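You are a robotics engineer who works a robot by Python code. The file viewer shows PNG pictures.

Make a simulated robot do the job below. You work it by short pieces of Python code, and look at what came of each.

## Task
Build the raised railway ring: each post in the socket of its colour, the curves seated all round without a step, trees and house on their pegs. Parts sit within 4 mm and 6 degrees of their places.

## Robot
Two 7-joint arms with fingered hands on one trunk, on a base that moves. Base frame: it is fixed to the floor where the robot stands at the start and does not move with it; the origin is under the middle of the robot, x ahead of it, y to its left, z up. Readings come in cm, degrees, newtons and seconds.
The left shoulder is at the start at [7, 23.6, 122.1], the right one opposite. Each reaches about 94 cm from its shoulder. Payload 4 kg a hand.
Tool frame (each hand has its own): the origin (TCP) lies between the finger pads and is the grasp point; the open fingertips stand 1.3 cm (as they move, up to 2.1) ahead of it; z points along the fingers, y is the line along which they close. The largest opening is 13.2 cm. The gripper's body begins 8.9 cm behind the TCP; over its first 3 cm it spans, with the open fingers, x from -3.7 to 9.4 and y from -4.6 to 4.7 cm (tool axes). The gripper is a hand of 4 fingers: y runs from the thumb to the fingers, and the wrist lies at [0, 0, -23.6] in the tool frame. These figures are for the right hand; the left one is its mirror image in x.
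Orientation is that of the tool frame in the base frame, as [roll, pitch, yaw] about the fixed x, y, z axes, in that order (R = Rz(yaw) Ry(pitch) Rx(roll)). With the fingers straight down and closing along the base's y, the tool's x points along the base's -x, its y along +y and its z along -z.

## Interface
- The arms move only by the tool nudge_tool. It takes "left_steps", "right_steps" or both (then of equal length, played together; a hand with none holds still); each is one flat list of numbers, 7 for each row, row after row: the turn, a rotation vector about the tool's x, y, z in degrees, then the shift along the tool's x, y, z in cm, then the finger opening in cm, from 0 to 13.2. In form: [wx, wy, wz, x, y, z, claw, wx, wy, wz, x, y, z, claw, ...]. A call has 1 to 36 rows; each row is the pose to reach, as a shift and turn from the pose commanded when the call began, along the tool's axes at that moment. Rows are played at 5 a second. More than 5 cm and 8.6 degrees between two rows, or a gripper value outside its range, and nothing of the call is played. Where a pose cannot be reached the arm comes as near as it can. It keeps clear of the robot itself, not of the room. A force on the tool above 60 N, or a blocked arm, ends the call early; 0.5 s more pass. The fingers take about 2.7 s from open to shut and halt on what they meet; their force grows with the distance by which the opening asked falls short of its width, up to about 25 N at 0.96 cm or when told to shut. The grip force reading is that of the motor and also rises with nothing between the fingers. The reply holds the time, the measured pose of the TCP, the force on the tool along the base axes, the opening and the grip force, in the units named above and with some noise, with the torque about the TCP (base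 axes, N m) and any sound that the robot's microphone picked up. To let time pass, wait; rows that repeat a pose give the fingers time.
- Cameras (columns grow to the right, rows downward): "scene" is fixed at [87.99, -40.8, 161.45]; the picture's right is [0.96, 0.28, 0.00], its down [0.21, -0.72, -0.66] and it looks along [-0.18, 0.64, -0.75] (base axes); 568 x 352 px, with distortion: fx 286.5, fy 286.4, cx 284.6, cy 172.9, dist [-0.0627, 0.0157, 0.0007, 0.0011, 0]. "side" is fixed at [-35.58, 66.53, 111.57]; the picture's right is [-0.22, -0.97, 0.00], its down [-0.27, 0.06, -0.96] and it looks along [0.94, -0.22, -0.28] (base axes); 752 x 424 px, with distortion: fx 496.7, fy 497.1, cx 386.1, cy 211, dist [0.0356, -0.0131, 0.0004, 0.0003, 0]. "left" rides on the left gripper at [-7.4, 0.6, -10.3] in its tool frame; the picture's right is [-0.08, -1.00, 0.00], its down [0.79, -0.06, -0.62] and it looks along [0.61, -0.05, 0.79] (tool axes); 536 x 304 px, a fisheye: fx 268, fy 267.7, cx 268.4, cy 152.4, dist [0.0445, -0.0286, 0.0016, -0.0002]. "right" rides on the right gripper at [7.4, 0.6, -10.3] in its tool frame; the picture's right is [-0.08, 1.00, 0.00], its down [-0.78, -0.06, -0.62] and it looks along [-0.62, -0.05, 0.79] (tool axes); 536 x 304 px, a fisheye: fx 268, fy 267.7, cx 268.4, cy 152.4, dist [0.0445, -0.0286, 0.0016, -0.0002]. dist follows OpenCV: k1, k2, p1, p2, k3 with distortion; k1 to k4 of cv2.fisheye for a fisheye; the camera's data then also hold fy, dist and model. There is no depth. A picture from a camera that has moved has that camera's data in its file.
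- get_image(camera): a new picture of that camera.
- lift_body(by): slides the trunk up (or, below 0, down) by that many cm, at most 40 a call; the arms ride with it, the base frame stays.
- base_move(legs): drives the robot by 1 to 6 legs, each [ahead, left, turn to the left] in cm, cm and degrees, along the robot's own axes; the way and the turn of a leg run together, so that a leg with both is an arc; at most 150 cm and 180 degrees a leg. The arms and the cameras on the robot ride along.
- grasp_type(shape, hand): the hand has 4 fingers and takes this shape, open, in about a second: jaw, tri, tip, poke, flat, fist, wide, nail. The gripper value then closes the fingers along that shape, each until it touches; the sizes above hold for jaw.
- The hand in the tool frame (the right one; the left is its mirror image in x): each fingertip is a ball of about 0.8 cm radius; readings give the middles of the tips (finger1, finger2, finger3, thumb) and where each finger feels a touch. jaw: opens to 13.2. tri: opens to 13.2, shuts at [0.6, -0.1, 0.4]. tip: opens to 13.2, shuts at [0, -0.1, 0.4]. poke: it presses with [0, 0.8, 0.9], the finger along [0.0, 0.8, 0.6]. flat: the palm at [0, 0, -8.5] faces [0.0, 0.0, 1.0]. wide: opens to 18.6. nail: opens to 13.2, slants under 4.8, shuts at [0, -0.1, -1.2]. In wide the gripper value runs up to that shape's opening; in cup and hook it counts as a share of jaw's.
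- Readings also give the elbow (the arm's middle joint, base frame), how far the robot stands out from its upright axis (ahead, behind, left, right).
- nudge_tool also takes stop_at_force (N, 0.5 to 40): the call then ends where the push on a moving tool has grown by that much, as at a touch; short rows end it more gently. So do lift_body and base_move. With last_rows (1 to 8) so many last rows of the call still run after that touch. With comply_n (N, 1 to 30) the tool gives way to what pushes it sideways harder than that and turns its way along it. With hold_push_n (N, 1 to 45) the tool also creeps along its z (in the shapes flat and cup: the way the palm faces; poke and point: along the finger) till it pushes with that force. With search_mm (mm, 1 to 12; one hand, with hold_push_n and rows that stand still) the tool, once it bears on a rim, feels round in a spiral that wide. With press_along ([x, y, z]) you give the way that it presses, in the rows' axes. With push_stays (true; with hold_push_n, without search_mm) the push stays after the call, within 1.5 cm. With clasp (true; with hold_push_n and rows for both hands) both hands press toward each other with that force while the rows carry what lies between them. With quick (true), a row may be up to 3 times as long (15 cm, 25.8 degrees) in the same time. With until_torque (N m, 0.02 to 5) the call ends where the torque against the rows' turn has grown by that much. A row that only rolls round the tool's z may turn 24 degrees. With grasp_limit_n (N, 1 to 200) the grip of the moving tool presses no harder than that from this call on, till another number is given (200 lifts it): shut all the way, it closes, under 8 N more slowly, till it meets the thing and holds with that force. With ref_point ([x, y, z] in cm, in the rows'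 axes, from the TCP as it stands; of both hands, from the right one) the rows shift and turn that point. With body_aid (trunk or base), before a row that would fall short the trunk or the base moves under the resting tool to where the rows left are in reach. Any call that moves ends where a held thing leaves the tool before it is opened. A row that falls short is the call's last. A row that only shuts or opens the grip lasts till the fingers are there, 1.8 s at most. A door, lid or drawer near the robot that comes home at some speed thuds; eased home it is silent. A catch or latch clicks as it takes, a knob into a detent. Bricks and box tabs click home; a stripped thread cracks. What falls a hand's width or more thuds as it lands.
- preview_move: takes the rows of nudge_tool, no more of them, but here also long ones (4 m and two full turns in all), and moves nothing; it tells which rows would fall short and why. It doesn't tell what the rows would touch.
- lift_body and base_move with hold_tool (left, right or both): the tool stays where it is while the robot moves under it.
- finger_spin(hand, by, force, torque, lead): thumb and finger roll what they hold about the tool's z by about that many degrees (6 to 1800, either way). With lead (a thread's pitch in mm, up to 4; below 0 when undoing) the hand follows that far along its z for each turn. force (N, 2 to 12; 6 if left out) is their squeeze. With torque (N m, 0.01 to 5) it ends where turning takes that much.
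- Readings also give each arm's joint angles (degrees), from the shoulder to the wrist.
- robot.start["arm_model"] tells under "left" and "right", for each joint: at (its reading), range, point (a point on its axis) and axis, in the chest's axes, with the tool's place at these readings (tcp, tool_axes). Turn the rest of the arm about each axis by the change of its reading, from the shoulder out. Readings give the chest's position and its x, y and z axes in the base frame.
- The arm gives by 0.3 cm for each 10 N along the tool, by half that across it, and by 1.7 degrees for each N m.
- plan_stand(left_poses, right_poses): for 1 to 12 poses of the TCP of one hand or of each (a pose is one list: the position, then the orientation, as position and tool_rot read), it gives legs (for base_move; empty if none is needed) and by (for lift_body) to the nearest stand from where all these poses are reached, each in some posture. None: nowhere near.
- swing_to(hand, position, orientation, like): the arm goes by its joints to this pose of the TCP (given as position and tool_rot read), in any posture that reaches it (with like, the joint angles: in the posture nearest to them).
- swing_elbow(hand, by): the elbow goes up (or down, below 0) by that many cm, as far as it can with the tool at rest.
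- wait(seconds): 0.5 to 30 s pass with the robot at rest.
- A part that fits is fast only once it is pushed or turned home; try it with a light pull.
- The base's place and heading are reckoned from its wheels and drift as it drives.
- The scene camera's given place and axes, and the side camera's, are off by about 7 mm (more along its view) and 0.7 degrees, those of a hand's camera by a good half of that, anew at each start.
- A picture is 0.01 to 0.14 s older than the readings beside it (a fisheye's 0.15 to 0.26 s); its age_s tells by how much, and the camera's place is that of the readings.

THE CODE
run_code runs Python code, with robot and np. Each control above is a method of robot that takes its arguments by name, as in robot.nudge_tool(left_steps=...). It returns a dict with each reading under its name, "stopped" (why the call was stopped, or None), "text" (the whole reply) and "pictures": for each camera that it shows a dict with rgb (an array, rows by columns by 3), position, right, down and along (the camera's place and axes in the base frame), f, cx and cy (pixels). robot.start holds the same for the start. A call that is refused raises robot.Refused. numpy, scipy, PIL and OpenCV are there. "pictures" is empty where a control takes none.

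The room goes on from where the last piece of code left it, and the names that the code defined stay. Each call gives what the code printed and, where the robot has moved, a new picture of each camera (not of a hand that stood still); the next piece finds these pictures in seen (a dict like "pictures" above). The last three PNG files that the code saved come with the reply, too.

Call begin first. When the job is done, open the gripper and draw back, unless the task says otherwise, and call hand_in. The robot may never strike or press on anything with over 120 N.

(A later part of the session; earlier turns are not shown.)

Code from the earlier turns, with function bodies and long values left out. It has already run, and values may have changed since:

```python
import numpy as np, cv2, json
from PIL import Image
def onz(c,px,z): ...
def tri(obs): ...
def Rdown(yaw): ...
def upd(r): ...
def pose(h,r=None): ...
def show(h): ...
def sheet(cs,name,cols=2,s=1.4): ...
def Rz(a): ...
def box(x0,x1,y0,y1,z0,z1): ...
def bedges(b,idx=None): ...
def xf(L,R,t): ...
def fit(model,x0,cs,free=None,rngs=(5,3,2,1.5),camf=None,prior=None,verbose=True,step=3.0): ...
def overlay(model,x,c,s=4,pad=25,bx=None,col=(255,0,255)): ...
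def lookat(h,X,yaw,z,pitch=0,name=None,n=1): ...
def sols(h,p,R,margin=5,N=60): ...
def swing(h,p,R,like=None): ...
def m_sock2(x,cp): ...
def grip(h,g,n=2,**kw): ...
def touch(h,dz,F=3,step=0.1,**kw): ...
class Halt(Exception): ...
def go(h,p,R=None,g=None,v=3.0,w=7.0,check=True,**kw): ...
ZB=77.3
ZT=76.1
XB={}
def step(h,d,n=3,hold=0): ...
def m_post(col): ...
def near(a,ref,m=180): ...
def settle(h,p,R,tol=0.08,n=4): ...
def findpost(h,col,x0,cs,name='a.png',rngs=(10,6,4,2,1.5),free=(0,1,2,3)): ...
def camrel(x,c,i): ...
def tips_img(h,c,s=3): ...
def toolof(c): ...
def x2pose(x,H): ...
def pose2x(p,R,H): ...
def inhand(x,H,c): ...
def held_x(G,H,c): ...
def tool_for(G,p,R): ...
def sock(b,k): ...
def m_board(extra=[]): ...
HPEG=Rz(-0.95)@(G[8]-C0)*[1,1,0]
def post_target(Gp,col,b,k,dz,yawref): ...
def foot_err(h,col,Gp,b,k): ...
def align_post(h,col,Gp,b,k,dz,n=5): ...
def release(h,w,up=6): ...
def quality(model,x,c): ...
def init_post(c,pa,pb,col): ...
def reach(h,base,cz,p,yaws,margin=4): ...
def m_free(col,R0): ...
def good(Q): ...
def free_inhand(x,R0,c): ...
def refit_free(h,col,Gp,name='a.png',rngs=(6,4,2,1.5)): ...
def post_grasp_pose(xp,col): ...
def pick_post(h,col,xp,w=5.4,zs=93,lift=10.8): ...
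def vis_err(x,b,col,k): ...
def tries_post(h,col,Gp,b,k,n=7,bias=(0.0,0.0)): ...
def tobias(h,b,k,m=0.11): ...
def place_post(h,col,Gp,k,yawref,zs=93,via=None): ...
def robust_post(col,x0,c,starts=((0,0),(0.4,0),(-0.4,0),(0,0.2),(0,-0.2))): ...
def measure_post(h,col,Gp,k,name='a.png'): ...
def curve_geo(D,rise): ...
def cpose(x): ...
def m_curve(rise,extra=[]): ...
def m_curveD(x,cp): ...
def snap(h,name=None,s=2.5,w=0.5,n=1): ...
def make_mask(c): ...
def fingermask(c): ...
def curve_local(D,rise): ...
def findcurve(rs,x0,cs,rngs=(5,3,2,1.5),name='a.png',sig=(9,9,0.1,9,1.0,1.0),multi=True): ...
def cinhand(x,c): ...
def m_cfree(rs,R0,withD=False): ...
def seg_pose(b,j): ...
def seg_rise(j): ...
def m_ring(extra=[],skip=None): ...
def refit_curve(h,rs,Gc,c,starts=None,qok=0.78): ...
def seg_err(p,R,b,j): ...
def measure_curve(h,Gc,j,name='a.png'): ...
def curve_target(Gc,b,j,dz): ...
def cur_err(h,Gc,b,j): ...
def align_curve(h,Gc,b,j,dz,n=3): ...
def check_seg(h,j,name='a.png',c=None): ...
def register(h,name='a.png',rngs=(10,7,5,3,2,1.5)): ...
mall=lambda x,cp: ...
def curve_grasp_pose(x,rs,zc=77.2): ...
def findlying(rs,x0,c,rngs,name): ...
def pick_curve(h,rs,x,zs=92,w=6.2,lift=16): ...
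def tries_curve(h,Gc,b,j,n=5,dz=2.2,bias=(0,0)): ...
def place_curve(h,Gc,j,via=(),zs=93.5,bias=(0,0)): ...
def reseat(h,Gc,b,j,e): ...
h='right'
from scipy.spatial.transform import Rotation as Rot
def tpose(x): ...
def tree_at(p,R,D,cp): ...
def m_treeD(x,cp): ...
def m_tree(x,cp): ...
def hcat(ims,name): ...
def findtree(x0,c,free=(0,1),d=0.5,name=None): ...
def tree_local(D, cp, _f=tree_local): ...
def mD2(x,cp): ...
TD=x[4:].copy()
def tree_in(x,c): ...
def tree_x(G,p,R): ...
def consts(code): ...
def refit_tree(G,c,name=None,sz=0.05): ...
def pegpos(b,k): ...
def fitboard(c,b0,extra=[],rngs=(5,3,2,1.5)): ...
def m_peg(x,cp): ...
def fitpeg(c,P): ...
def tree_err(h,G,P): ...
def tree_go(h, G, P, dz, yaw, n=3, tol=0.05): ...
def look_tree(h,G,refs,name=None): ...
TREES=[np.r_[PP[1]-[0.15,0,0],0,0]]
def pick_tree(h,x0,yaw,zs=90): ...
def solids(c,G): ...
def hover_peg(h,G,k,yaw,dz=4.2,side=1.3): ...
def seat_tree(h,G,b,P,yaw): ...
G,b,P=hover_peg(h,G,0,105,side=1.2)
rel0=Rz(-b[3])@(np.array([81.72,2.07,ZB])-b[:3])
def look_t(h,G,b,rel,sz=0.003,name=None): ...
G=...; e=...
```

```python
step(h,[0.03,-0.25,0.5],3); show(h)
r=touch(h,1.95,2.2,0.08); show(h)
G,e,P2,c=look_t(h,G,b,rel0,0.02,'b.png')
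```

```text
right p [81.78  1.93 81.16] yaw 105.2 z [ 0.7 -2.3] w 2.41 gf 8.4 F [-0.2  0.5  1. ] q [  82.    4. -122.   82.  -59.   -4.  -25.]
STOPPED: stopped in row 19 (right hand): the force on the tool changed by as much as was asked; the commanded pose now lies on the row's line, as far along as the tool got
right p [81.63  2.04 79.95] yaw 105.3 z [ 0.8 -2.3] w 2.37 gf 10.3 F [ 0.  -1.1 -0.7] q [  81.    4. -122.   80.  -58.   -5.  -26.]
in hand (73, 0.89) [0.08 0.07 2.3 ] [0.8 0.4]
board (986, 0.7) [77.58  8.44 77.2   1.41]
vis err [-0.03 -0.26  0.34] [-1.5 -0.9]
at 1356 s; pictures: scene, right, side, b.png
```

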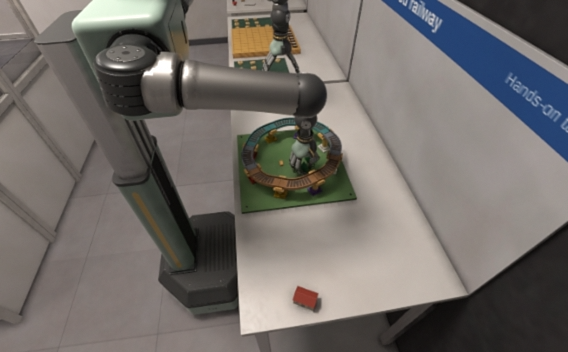

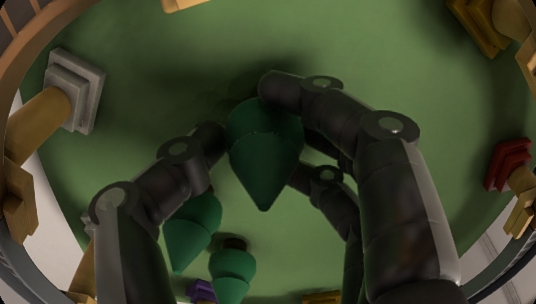

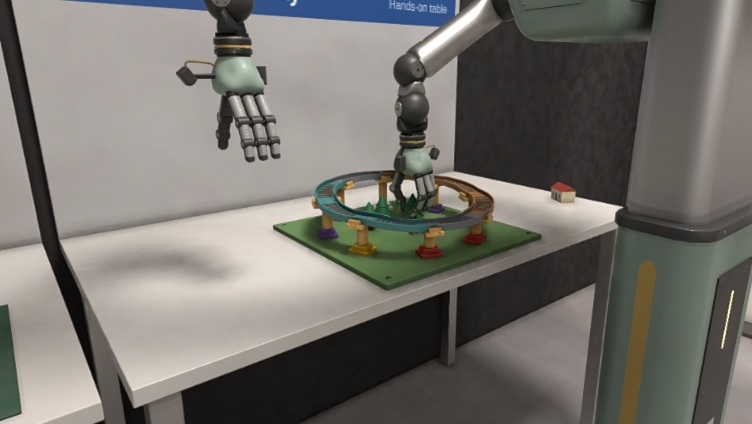

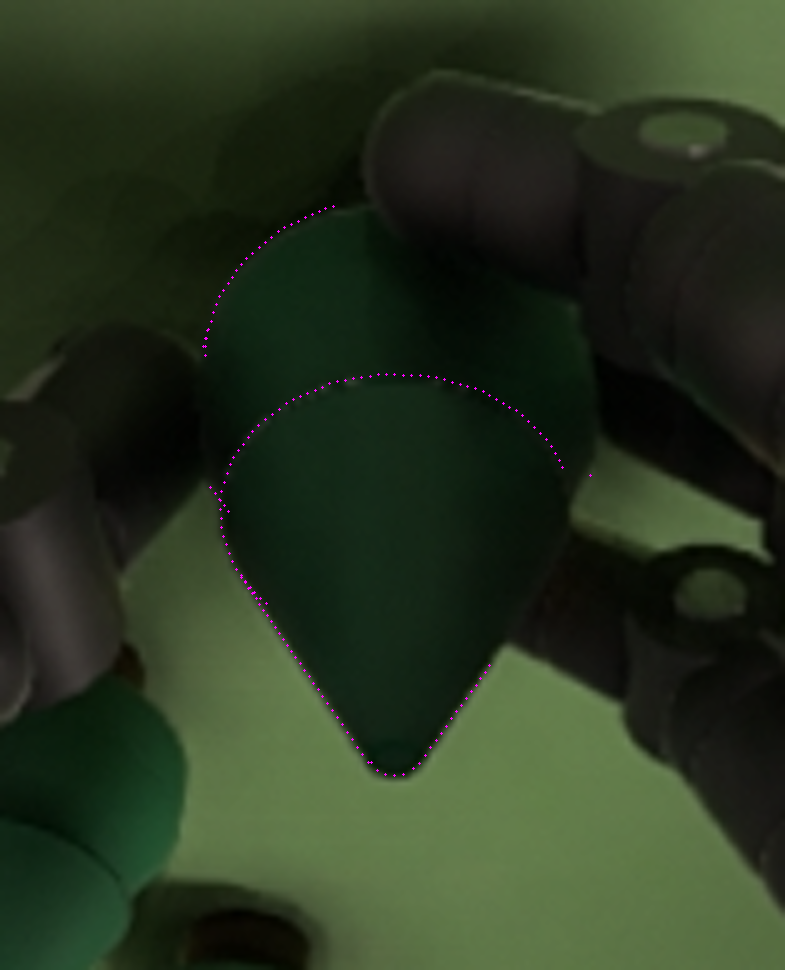

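```python
r=touch(h,0.6,3.0,0.06); show(h)
G,e,P2,c=look_t(h,G,b,rel0,0.02)
release(h,5.2,7); go(h,pose(h)[0]+[0,0,7],105); TREES.append(np.r_[P2,0,0]); show(h)
go(h,[78,-14,97],90,g=13.2); cR=snap(h,'a.png',n=2)
```

```text
STOPPED: stopped in row 8 (right hand): the force on the tool changed by as much as was asked; the commanded pose now lies on the row's line, as far along as the tool got
right p [81.72  1.97 79.79] yaw 105.4 z [ 0.9 -2.2] w 2.41 gf 10.0 F [-0.1 -1.   0.9] q [  81.    4. -122.   80.  -58.   -5.  -26.]
in hand (76, 0.91) [0.06 0.09 2.26] [1.5 0.1]
board (960, 0.71) [77.64  8.43 77.2   1.31]
vis err [-0.08 -0.29  0.23] [-0.8 -0.6]
right p [81.78  2.02 93.71] yaw 104.8 z [-0.1  0.2] w 5.14 gf 0.0 F [ 0.   0.  -0.6] q [  94.   11. -113.   96.  -68.    1.  -19.]
at 1366 s; pictures: scene, right, side, a.png
```

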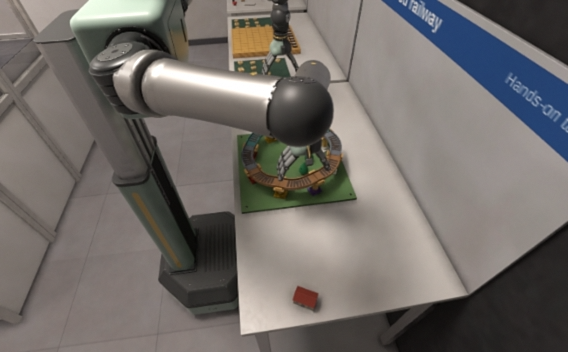

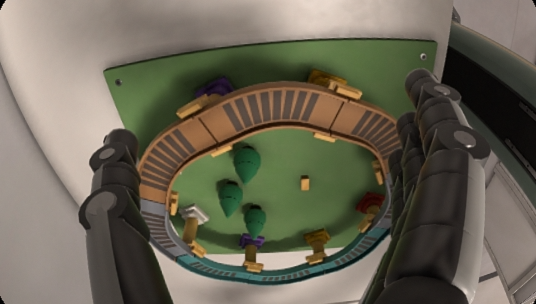

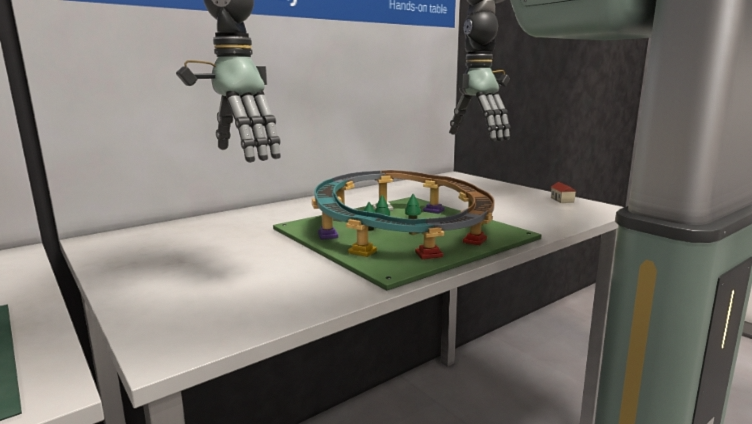

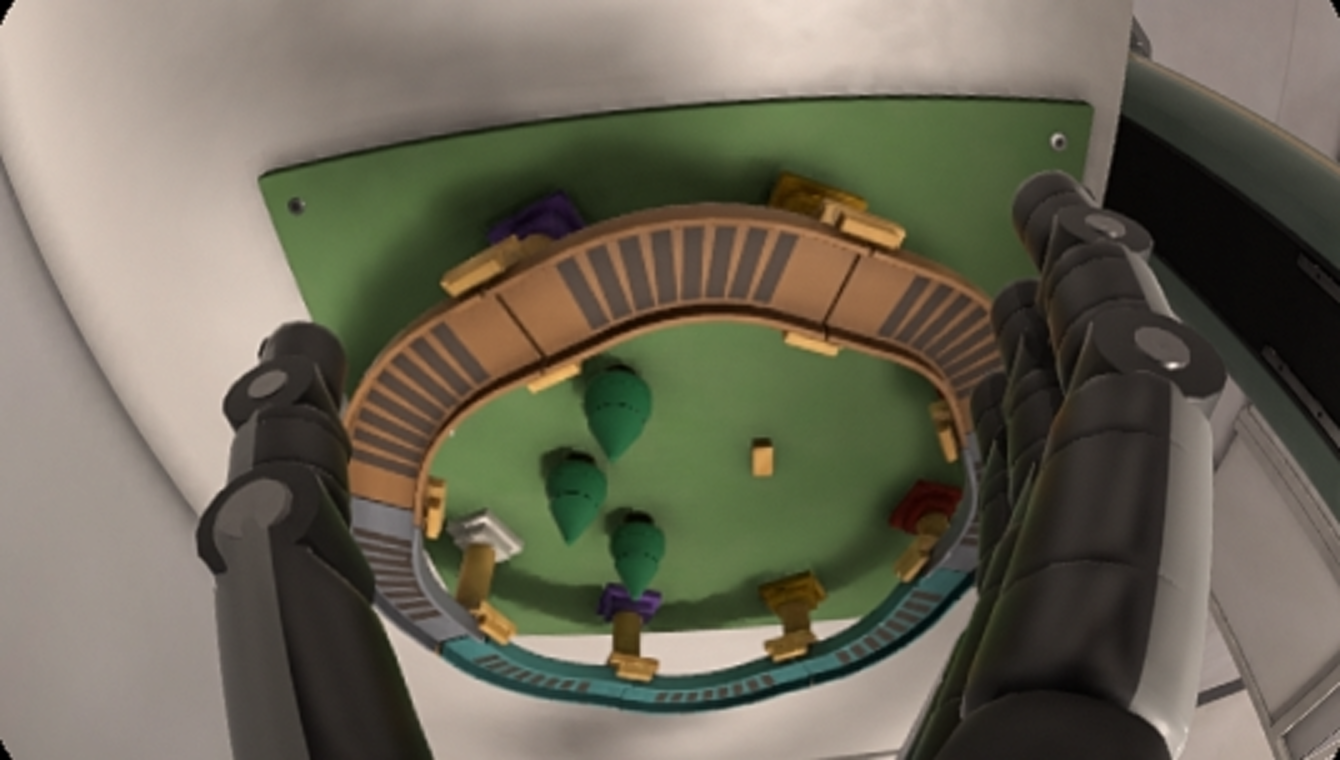

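```python
go(h,[78,-22,96],90); go('left',[78,48,100],95)
r=robot.base_move(legs=[[0,-12,0]]); upd(r); show(h); show('left')
HC=np.array([73.2,-46.3,78.0])
ch=[]
ch.append(lookat(h,HC,130,90,0,n=2))
ch.append(lookat(h,HC,80,87,15,n=2))
go(h,pose(h)[0]+[0,0,4])
ch.append(lookat(h,HC,0,90,0,n=2))
go(h,[76,-40,92],-60)
ch.append(lookat(h,HC,-85,86,15,n=2))
sheet(ch,'a.png',2,1.5)
```

```text
right p [ 78.3  -34.02  95.88] yaw 90.1 z [-0.   0.2] w 13.21 gf 0.1 F [0.7 0.3 0.8] q [ 100.   51. -117.  119.  -70.   -4.  -23.]
left p [ 78.34  35.63 100.02] yaw 95.2 z [0.1 0. ] w 13.22 gf 0.1 F [ 0.6  0.1 -0.9] q [ 115.   71. -128.  106.  -74.    4.  -53.]
122 right p [ 79.12 -54.23  90.22] yaw 129.8 z [-0.2 -0.1] w 13.21 gf 0.1 F [-1.   0.  -0.1] q [  96.   71. -123.  100.  -62.   -3. -101.]
123 right p [ 70.14 -59.13  87.15] yaw 80.3 z [ 2.5 14.8] w 13.21 gf 0.1 F [-0.5  0.3 -0.3] q [  87.   90. -121.   98.  -52.   10.  -71.]
124 right p [ 63.04 -45.43  89.77] yaw -0.1 z [ 0.1 -0.2] w 13.21 gf 0.0 F [-0.4  0.2 -0.3] q [  84.   84. -118.  133.  -64.  -23.   46.]
125 right p [ 72.91 -34.68  86.07] yaw -85.1 z [  1.2 -14.5] w 13.21 gf 0.0 F [ 0.4  0.  -0.9] q [  84.   38. -120.  116.  -76.  -23.  166.]
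at 1387 s; pictures: scene, right, left, side, a.png
```

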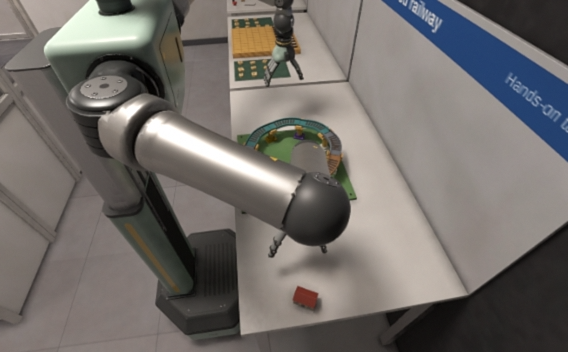

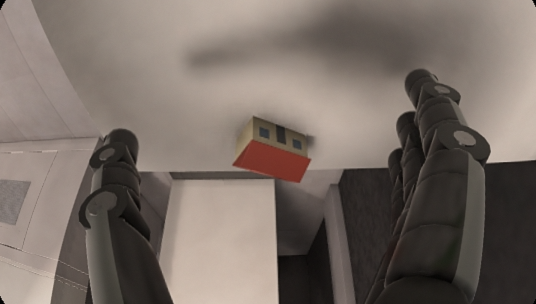

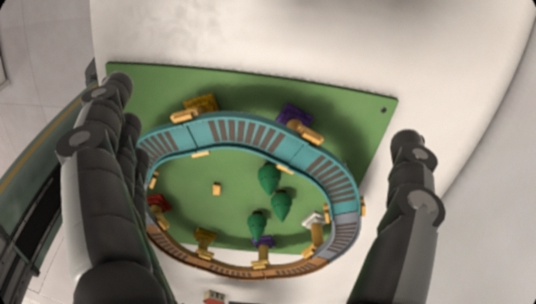

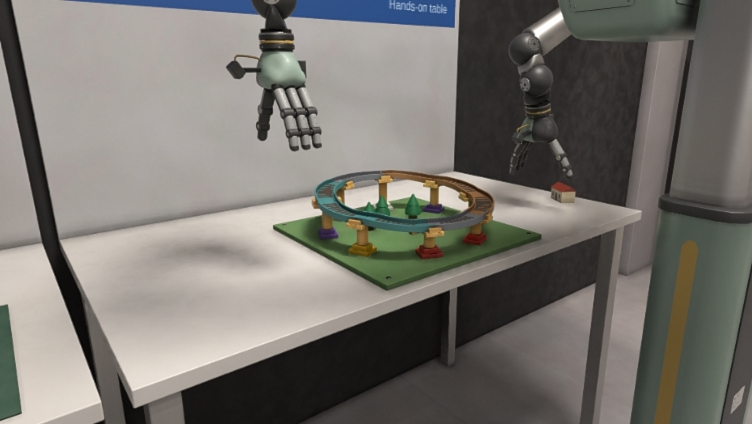

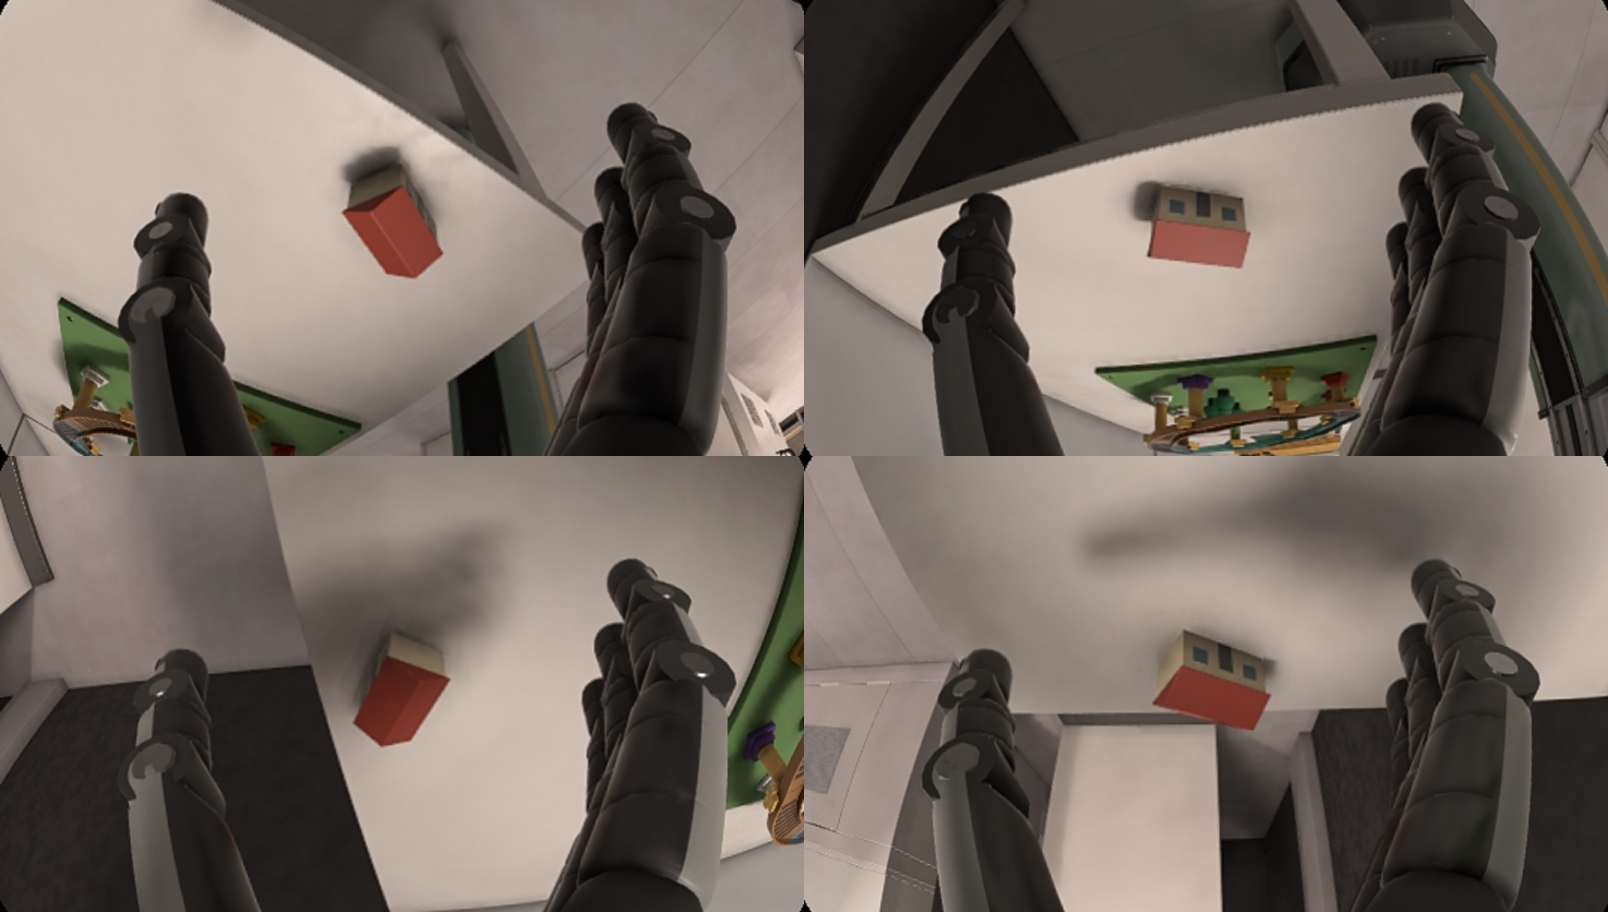

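```python
v2=lambda x,y:np.array([x-804,y])/1.5; v4=lambda x,y:np.array([x-804,y-456])/1.5
A=tri([(ch[1],v2(1148,256)),(ch[3],v4(1255,729))]); B=tri([(ch[1],v2(1243,267)),(ch[3],v4(1153,703))]); print(A,B)
for c,pp in [(ch[1],[v2(1160,185),v2(1243,197)]),(ch[3],[v4(1185,631),v4(1266,660)])]:
    print([np.round(onz(c,p,ZT),2) for p in pp])
def house_local(D):
    L,W,H,Lr,Wr,Hr=D
    bw=box(-L/2,L/2,-W/2,W/2,0,H)
    E=[e for e in bedges(bw) if e[:,2].min()<H-0.01]
    a,b_=Lr/2,Wr/2
    V=np.array([[-a,-b_,H],[-a,b_,H],[-a,0,Hr],[a,-b_,H],[a,b_,H],[a,0,Hr]])
    E+=[V[[i,j]] for i,j in [(0,1),(1,2),(2,0),(3,4),(4,5),(5,3),(0,3),(1,4),(2,5)]]
    return E,[bw,V]
def hpose(x): return np.array(x[:3],float),Rot.from_rotvec(np.radians([x[4],x[5],0])).as_matrix()@Rz(x[3])
def house_at(p,R,D):
    E,S=house_local(D); return xf(E,R,p),xf(S,R,p)
def m_houseD(x,cp): return house_at(*hpose(x),x[6:])
def m_house(x,cp): return house_at(*hpose(x),HD)
m=(A[0]+B[0])/2; d=A[0]-B[0]; ang=np.degrees(np.arctan2(d[1],d[0])); Lr=np.linalg.norm(d)
x0=np.r_[m[:2],ZT,ang,0,0,Lr-0.4,3.5,3.0,Lr,3.9,m[2]-ZT]
x=fit(m_houseD,x0,ch,free=[0,1,3,6,7,8,9,10,11],rngs=(6,4,3,2,1.5),step=2); print(x.round(2))
hcat([overlay(m_houseD,x,c,s=4.5,pad=8) for c in ch],'a.png')
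```

```text
(array([ 76.6 , -47.9 ,  80.51]), [0.26, 0.26]) (array([ 70.45, -44.57,  80.54]), [0.57, 0.57])
[array([[ 75.6 , -49.69,  76.1 ]]), array([[ 70.28, -46.9 ,  76.1 ]])]
[array([[ 71.78, -42.94,  76.1 ]]), array([[ 77.31, -45.8 ,  76.1 ]])]
n 762 med 0.29 inl 0.78
[ 73.65 -46.17  76.1  -28.     0.     0.     5.92   4.07   3.01   6.36   4.41   4.53]
at 1387 s; pictures: a.png
```

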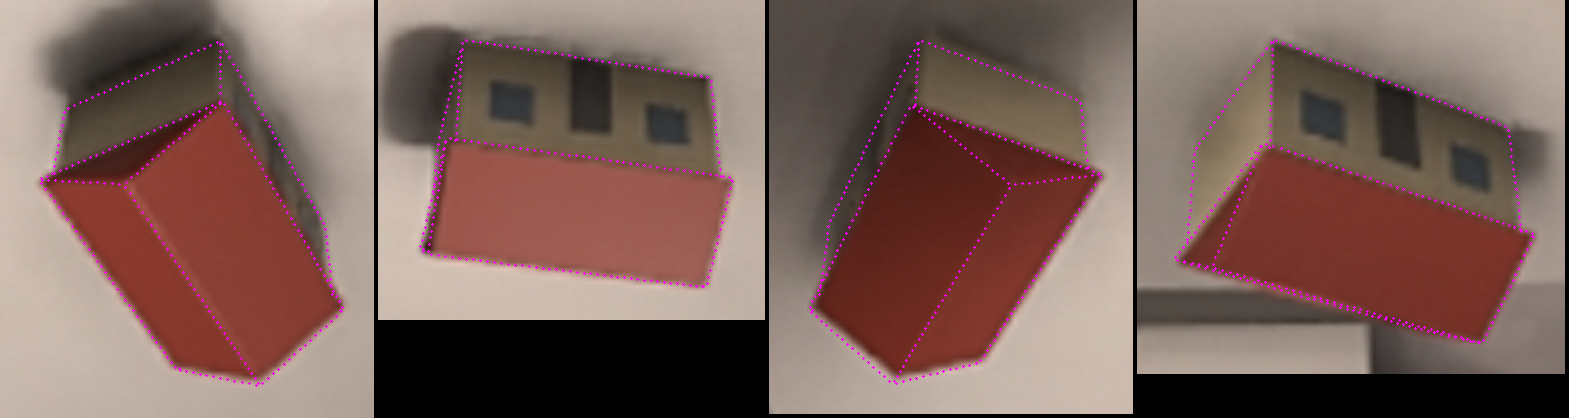

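```python
HD=np.array([5.96,4.02,3.0,6.38,4.4,4.52]); XH=x[:6].copy()
def findhouse(x0,c,free=(0,1,3),name=None,rngs=(8,5,3,2,1.5),prior=None):
    x=fit(m_house,x0,[c],free=list(free),rngs=rngs,step=2,verbose=False,prior=prior); print('house',quality(m_house,x,c),x.round(2))
    if name: Image.fromarray(overlay(m_house,x,c,s=4,pad=60)).save(name)
    return x
go(h,[74,-40,91],-55); go(h,np.r_[XH[:2],88],XH[3],g=8); show(h)
c=snap(h); XH=findhouse(XH,c,name='a.png')
p=np.r_[XH[:2],ZT+2.05]
go(h,p+[0,0,4.5],XH[3],g=6.6); c=snap(h); XH=findhouse(XH,c)
p=np.r_[XH[:2],ZT+2.05]
go(h,p,XH[3],g=6.6,v=1.2); settle(h,p,Rdown(XH[3])); c=snap(h,n=2); XH=findhouse(XH,c,name='b.png'); show(h)
def house_in(x,c):
    p,R=toolof(c); ph,Rh=hpose(x); return R.T@(ph-p),R.T@Rh
GH=house_in(XH,c); print(GH[0].round(2),GH[1].round(3))
```

```text
right p [ 73.56 -46.15  88.08] yaw -28.0 z [-0.6 -0.3] w 8.3 gf 4.3 F [-0.3  0.  -0.5] q [  94.   69. -125.  115.  -61.  -12.   72.]
house (162, 0.84) [ 73.73 -46.16  76.1  -27.61   0.     0.  ]
house (214, 0.62) [ 73.78 -46.2   76.1  -28.07   0.     0.  ]
house (287, 0.54) [ 73.79 -46.07  76.1  -27.93   0.     0.  ]
right p [ 73.83 -46.23  78.08] yaw -28.0 z [ 0.2 -0.1] w 6.59 gf 0.0 F [-0.7  0.2  0.2] q [  77.   62. -123.  103.  -47.  -15.   66.]
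[0.07 0.04 1.85] [[-1.  0. -0.]
 [ 0.  1.  0.]
 [ 0.  0. -1.]]
at 1394 s; pictures: scene, right, side, a.png, b.png
```

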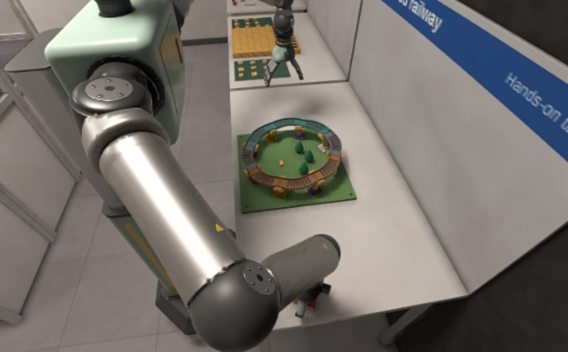

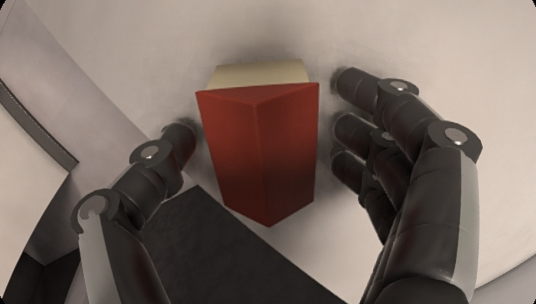

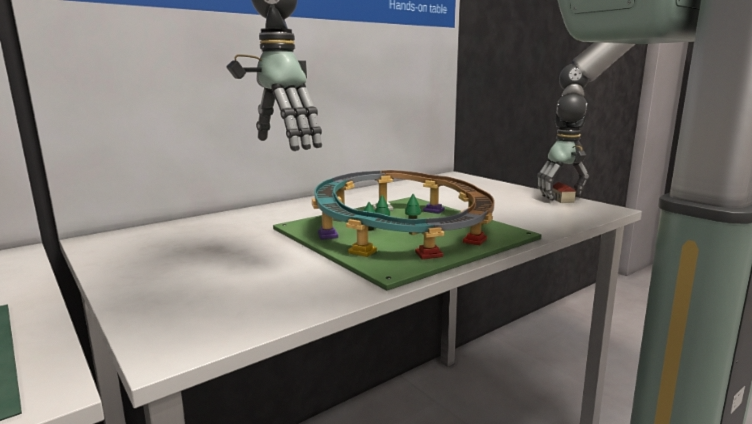

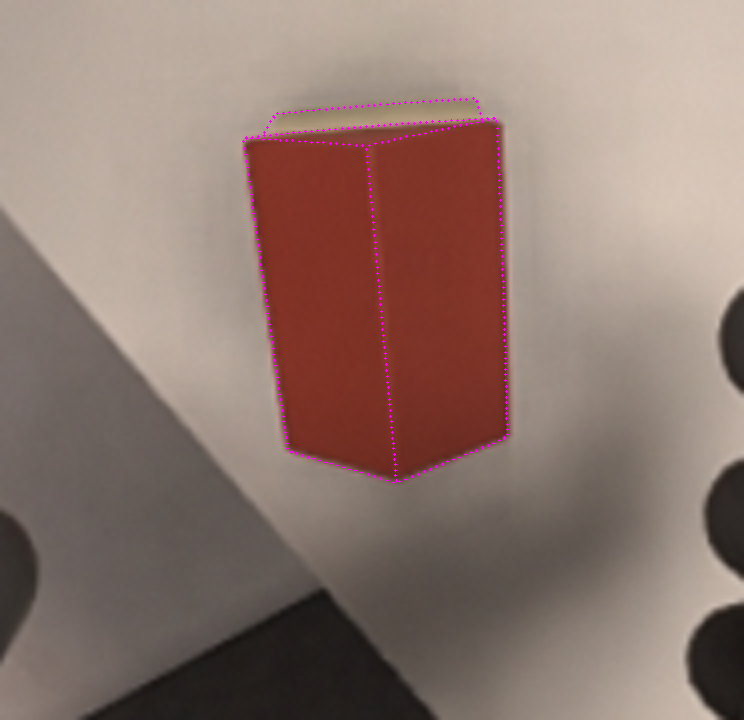

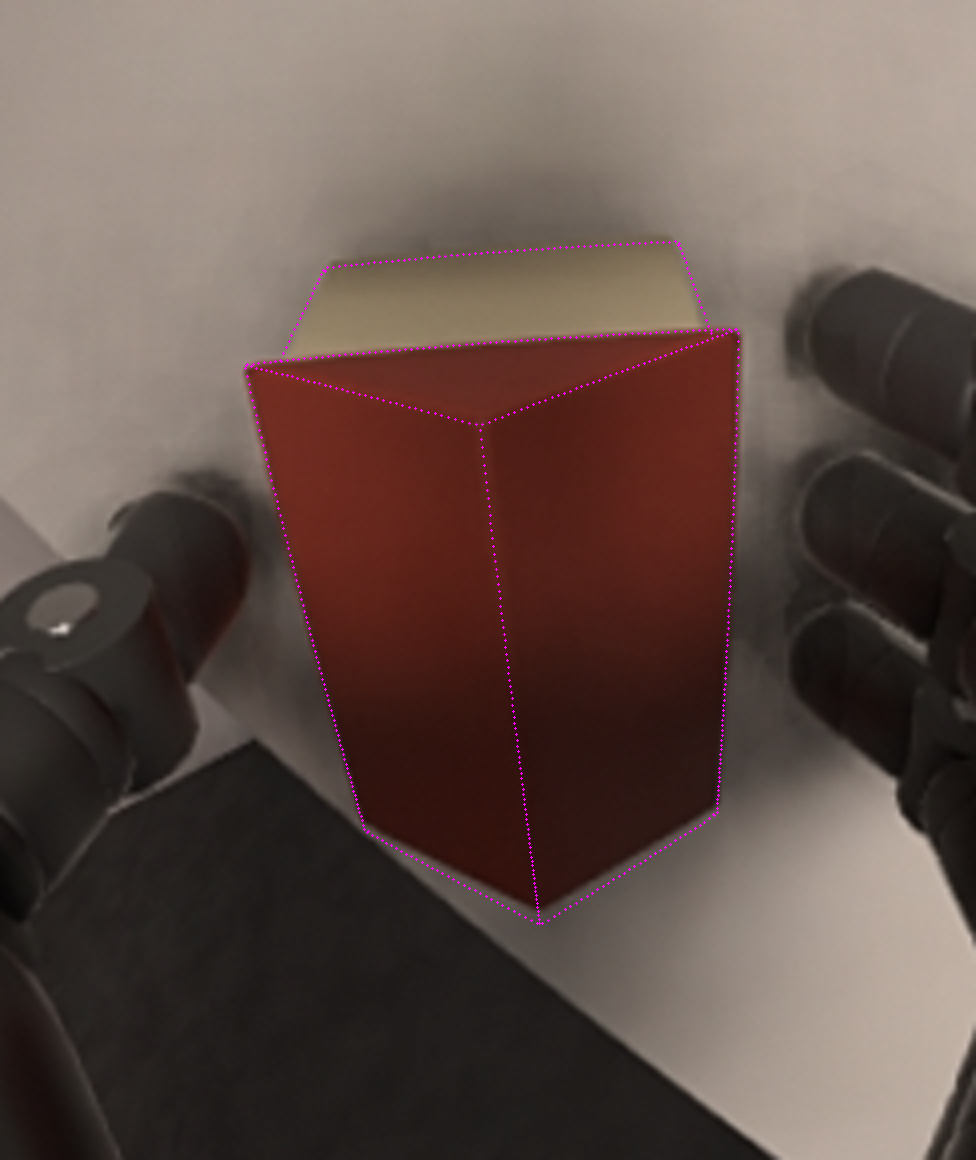

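```python
cv_=ch+[c]; n=len(cv_)
def mH2(x,cp):
    i=int(np.argmin([np.linalg.norm(cp-k['position']) for k in cv_]))
    return house_at(x[7+3*i:10+3*i],Rz(x[6]),x[:6])
x0=np.r_[HD,-28,np.tile([73.7,-46.15,ZT],n)]; sig=np.r_[[9]*7,np.tile([0.3,0.3,0.06],n)]
x=fit(mH2,x0,cv_,rngs=(5,3,2,1.5,1.2),step=2,prior=lambda x:(x-x0)/sig); print(x[:7].round(2)); print(x[7:].reshape(-1,3).round(2))
HD=x[:6].copy(); XH=np.r_[x[-3:],x[6],0,0]
Image.fromarray(overlay(m_house,XH,c,s=4,pad=30)).save('a.png')
GH=house_in(XH,c); print(GH[0].round(2))
def house_x(G,p,R):
    Rh=R@G[1]; a=Rh[:,2]; tx,ty=-np.degrees(np.arcsin(a[1])),np.degrees(np.arcsin(a[0]))
    Rr=Rot.from_rotvec(np.radians([tx,ty,0])).as_matrix().T@Rh
    return np.r_[p+R@G[0],np.degrees(np.arctan2(Rr[1,0],Rr[0,0])),tx,ty]
def refit_house(G,c,name=None,sz=0.05):
    x0=house_x(G,*toolof(c)); sig=np.array([9,9,sz,30,10,10])
    x=fit(m_house,x0,[c],rngs=(6,4,2.5,1.5,1.2),step=2,verbose=False,prior=lambda x:(x-x0)/sig)
    G2=house_in(x,c); print('in hand',quality(m_house,x,c),G2[0].round(2),np.degrees(Rot.from_matrix(G2[1]@np.diag([-1,1,-1.])).as_rotvec()).round(1))
    if name: Image.fromarray(overlay(m_house,x,c,s=4,pad=40)).save(name)
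    return G2,x
grip(h,4.8); grip(h,0,3,grasp_limit_n=12); r=grip(h,0,4); show(h); print(r['right_fingertips'],r['right_touch'])
step(h,[0,0,2.5],4); c=snap(h,n=2); GH,x=refit_house(GH,c,'b.png'); show(h)
```

```text
n 1125 med 0.15 inl 0.94
[  5.87   3.92   3.16   6.23   4.43   4.6  -27.96]
[[ 73.75 -46.31  76.1 ]
 [ 73.61 -46.31  76.16]
 [ 73.57 -46.1   75.95]
 [ 73.66 -46.07  76.09]
 [ 73.73 -46.03  75.92]]
[0.14 0.04 2.02]
right p [ 73.84 -46.23  78.08] yaw -28.0 z [ 0.2 -0.1] w 3.6 gf 11.8 F [ 0.4 -0.3 -0.6] q [  77.   62. -123.  103.  -47.  -15.   66.]
[[2.29, 2.54, 0.52], [0.08, 2.57, 0.51], [-2.25, 2.61, 0.45], [0.05, -2.77, 0.35]] [[2.3, 1.91, 0.49], [-0.06, 1.8, 0.55], [-2.26, 2.0, 0.47], [0.1, -2.08, 0.29]]
in hand (205, 0.69) [ 0.15 -0.03  2.01] [ 1.   0.1 -0.3]
right p [ 73.86 -46.26  80.53] yaw -28.0 z [ 0.2 -0.1] w 3.6 gf 11.9 F [-0.2 -0.  -0.9] q [  79.   65. -122.  106.  -51.  -15.   67.]
at 1399 s; pictures: scene, right, side, a.png, b.png
```

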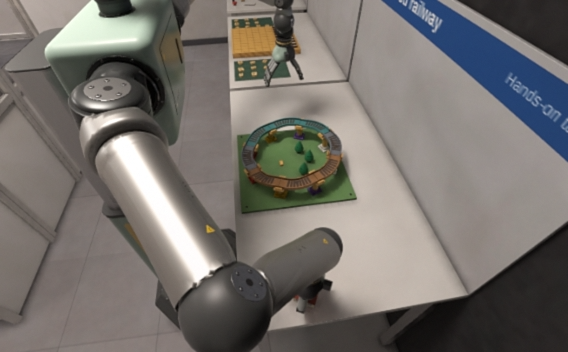

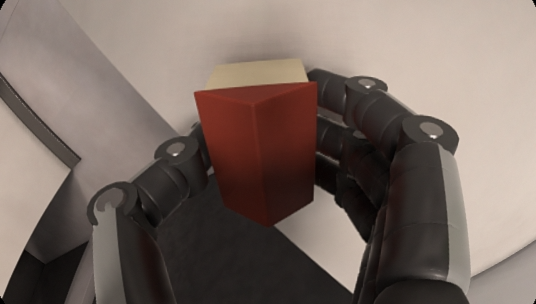

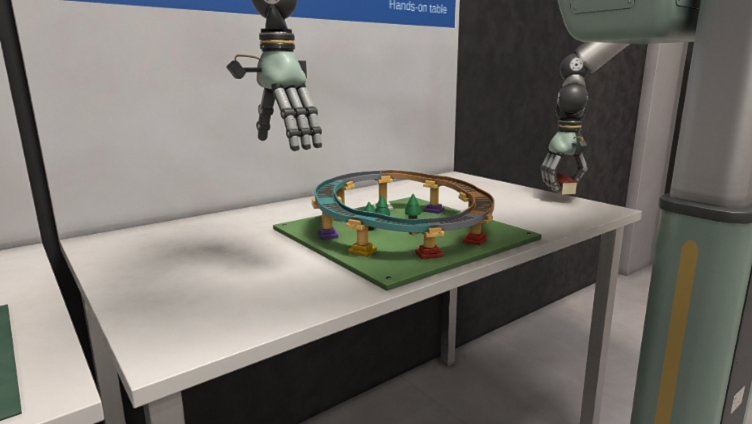

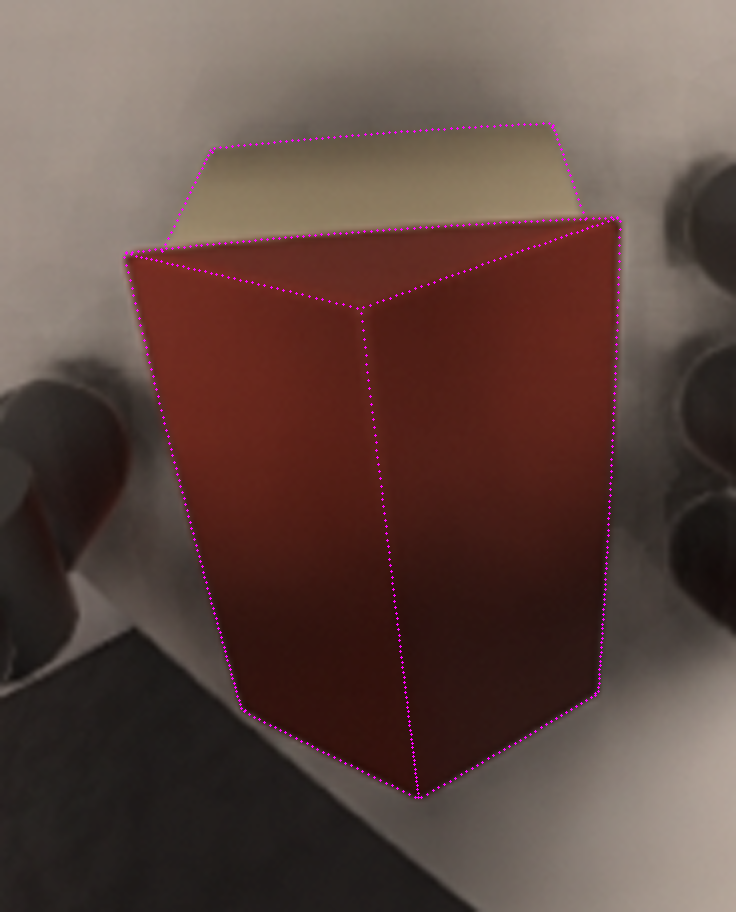

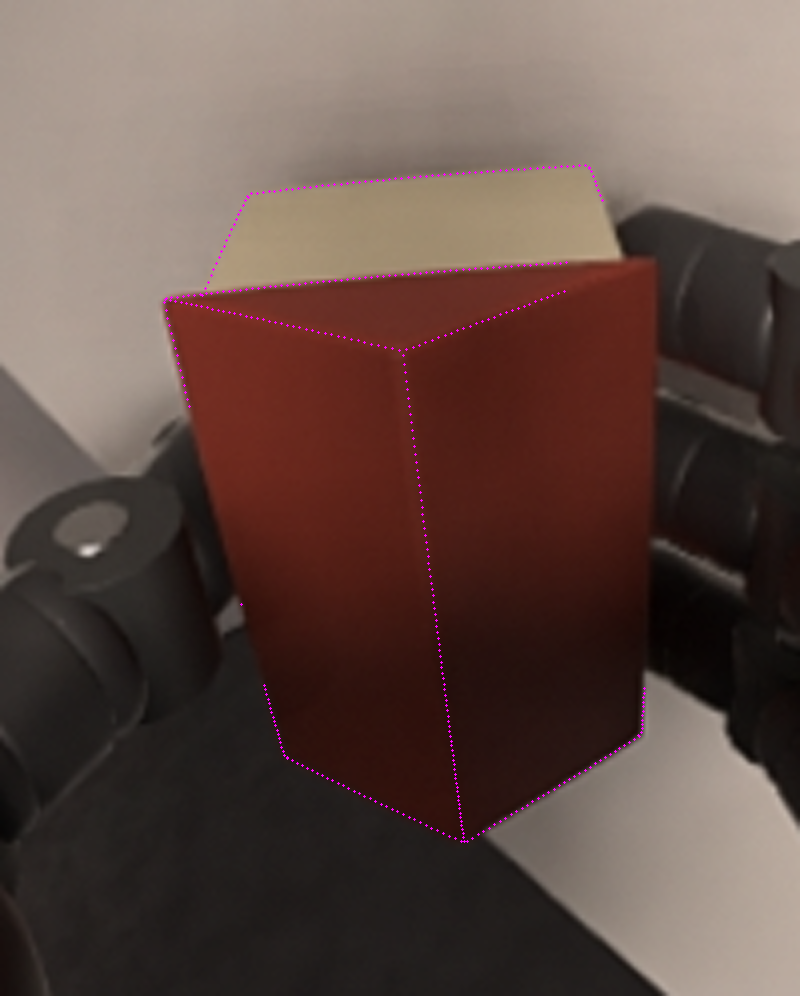

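```python
go(h,[74,-45,89],-20); go(h,[76,-32,94],45); show(h)
r=robot.base_move(legs=[[0,12,0]]); upd(r); show(h)
go(h,[75,-4,94.5],91); 
def hsolids(c,G):
    S=list(m_house(house_x(G,*toolof(c)),None)[1])
    for t in TREES: S+=list(tree_at(*tpose(t),TD,c['position'])[1])
    return S
c=snap(h,n=2); b=fitboard(c,XB[h],extra=hsolids(c,GH),rngs=(8,5,3,2,1.5)); XB[h][:4]=b; XB[h][2]=ZB
P=np.r_[b[:2],ZB]+Rz(b[3])@HPEG
go(h,P+[0,0.5,16],91); go(h,P+[0,1.0,12],91,v=2); ca=snap(h,n=2)
go(h,P+[0,2.0,8.5],91,v=1.5); cb=snap(h,n=2); show(h)
def m_hpeg(x,cp):
    B=box(-x[4]/2,x[4]/2,-x[5]/2,x[5]/2,0,x[6]); R=Rz(x[3]); p=np.array(x[:3])
    return xf(list(bedges(B)),R,p),xf([B],R,p)
ims=[]; res=[]
for c in (ca,cb):
    GH,x=refit_house(GH,c,None,0.02)
    b=fitboard(c,XB[h],extra=hsolids(c,GH)); P=np.r_[b[:2],ZB]+Rz(b[3])@HPEG
    y=fit(m_hpeg,np.r_[P,b[3],1.1,2.2,1.0],[c],free=[0,1,3,4,5],rngs=(4,3,2,1.5,1.2),step=1,verbose=False)
    print(y.round(2),quality(m_hpeg,y,c),'rel',(Rz(-b[3])@(y[:3]-b[:3])).round(2)); ims.append(overlay(m_hpeg,y,c,s=10,pad=10)); res.append((b,y))
hcat(ims,'a.png')
```

```text
right p [ 76.11 -31.87  93.98] yaw 44.9 z [-0.2 -0.1] w 3.6 gf 11.2 F [ 0.8 -0.4 -0.5] q [  96.   49. -117.  121.  -69.   -8.   26.]
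right p [ 75.99 -19.8   94.08] yaw 45.3 z [-0.2 -0.1] w 3.6 gf 12.7 F [-1.2 -0.5 -0.8] q [  96.   49. -117.  121.  -69.   -8.   26.]
board (2094, 0.89) [77.54  8.44 77.35  0.96]
right p [73.45 10.42 85.71] yaw 90.7 z [ 0.3 -0.3] w 3.57 gf 11.9 F [-1.  -0.4 -0.1] q [  84.   -4. -116.   92.  -65.   -7.    6.]
in hand (210, 0.75) [ 0.17 -0.02  1.99] [ 1.2  0.3 -0.2]
board (1421, 0.84) [77.62  8.37 77.24  1.23]
[73.68  8.21 77.3   1.15  1.18  2.2   1.  ] (42, 0.98) rel [-3.94 -0.07  0.06]
in hand (211, 0.79) [ 0.18 -0.03  1.99] [ 1.3  0.4 -0.1]
board (1466, 0.82) [77.77  8.41 77.27  1.21]
[73.82  8.12 77.3   1.01  1.18  1.91  1.  ] (45, 1.0) rel [-3.95 -0.21  0.03]
at 1413 s; pictures: scene, right, left, side, a.png
```

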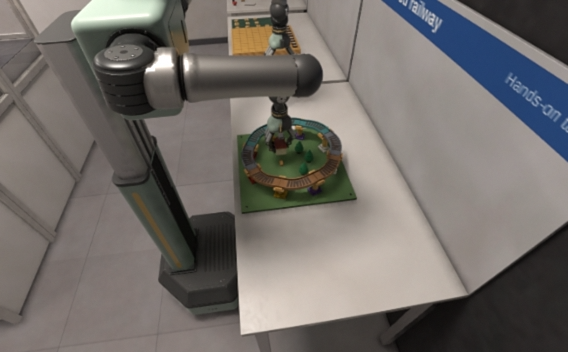

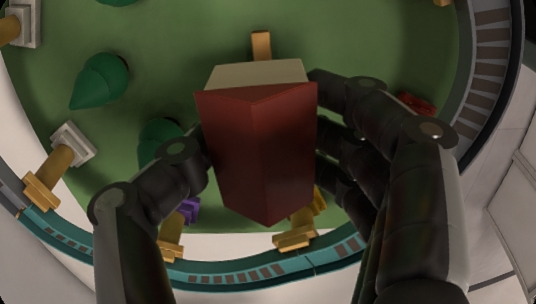

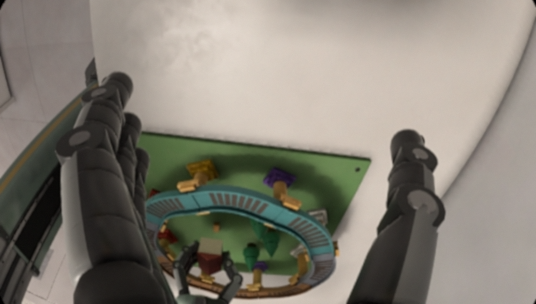

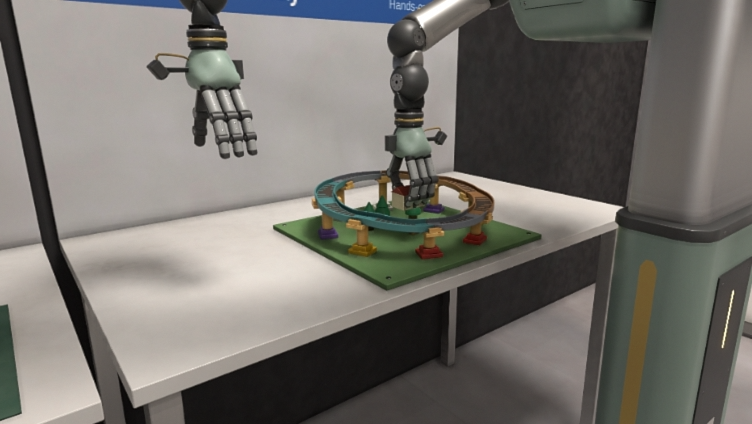

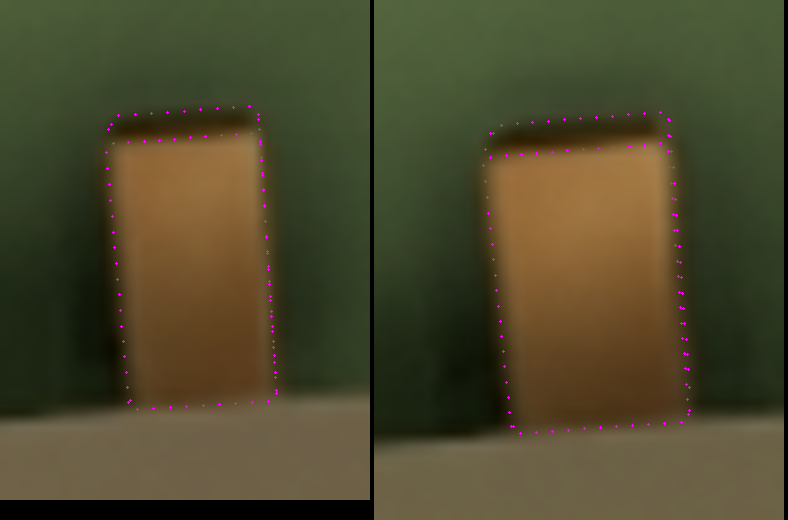

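```python
relH=np.array([-3.97,-0.02,0]); b=res[1][0]
def house_go(h,G,b,dz,off=(0,0)):
    P=np.r_[b[:2],ZB]+Rz(b[3])@relH+[off[0],off[1],dz]; Rh=Rz(b[3]+90)
    R=Rh@G[1].T; p=P-R@G[0]
    go(h,p,R,v=1.2); settle(h,p,R,tol=0.05,n=3)
def look_h(h,G,b,name=None):
    c=snap(h,n=2); G2,x=refit_house(G,c,name,0.01)
    b2=fitboard(c,b,extra=hsolids(c,G2)); P=np.r_[b2[:2],ZB]+Rz(b2[3])@relH
    e=x[:3]-P; print('vis err',e.round(2),'yaw',round(x[3]-90-b2[3],1),x[4:].round(1)); return G2,e,b2,c
house_go(h,GH,b,3.5); house_go(h,GH,b,1.7); GH,e,b,c=look_h(h,GH,b); show(h)
if np.hypot(*e[:2])>0.08:
    step(h,[-e[0]*0.9,-e[1]*0.9,-0.2],3); GH,e,b,c=look_h(h,GH,b)
sheet([c],'a.png',1,2.5)
```

```text
in hand (214, 0.73) [0.17 0.01 1.99] [-0.1  0.4 -0.6]
board (862, 0.76) [77.7   8.46 77.26  1.2 ]
vis err [ 0.21 -0.02  1.68] yaw 0.6 [0.2 1.3]
right p [73.88  8.46 80.99] yaw 91.2 z [-1.2  0.5] w 3.57 gf 12.0 F [-0.4 -1.4 -0.8] q [  79.   -1. -119.   87.  -60.   -8.   -1.]
in hand (211, 0.75) [ 0.17 -0.02  1.99] [ 1.1  0.3 -0.2]
board (823, 0.76) [77.65  8.41 77.26  1.3 ]
vis err [ 0.13 -0.09  1.56] yaw 0.2 [0.2 0.2]
at 1419 s; pictures: scene, right, side, a.png
```

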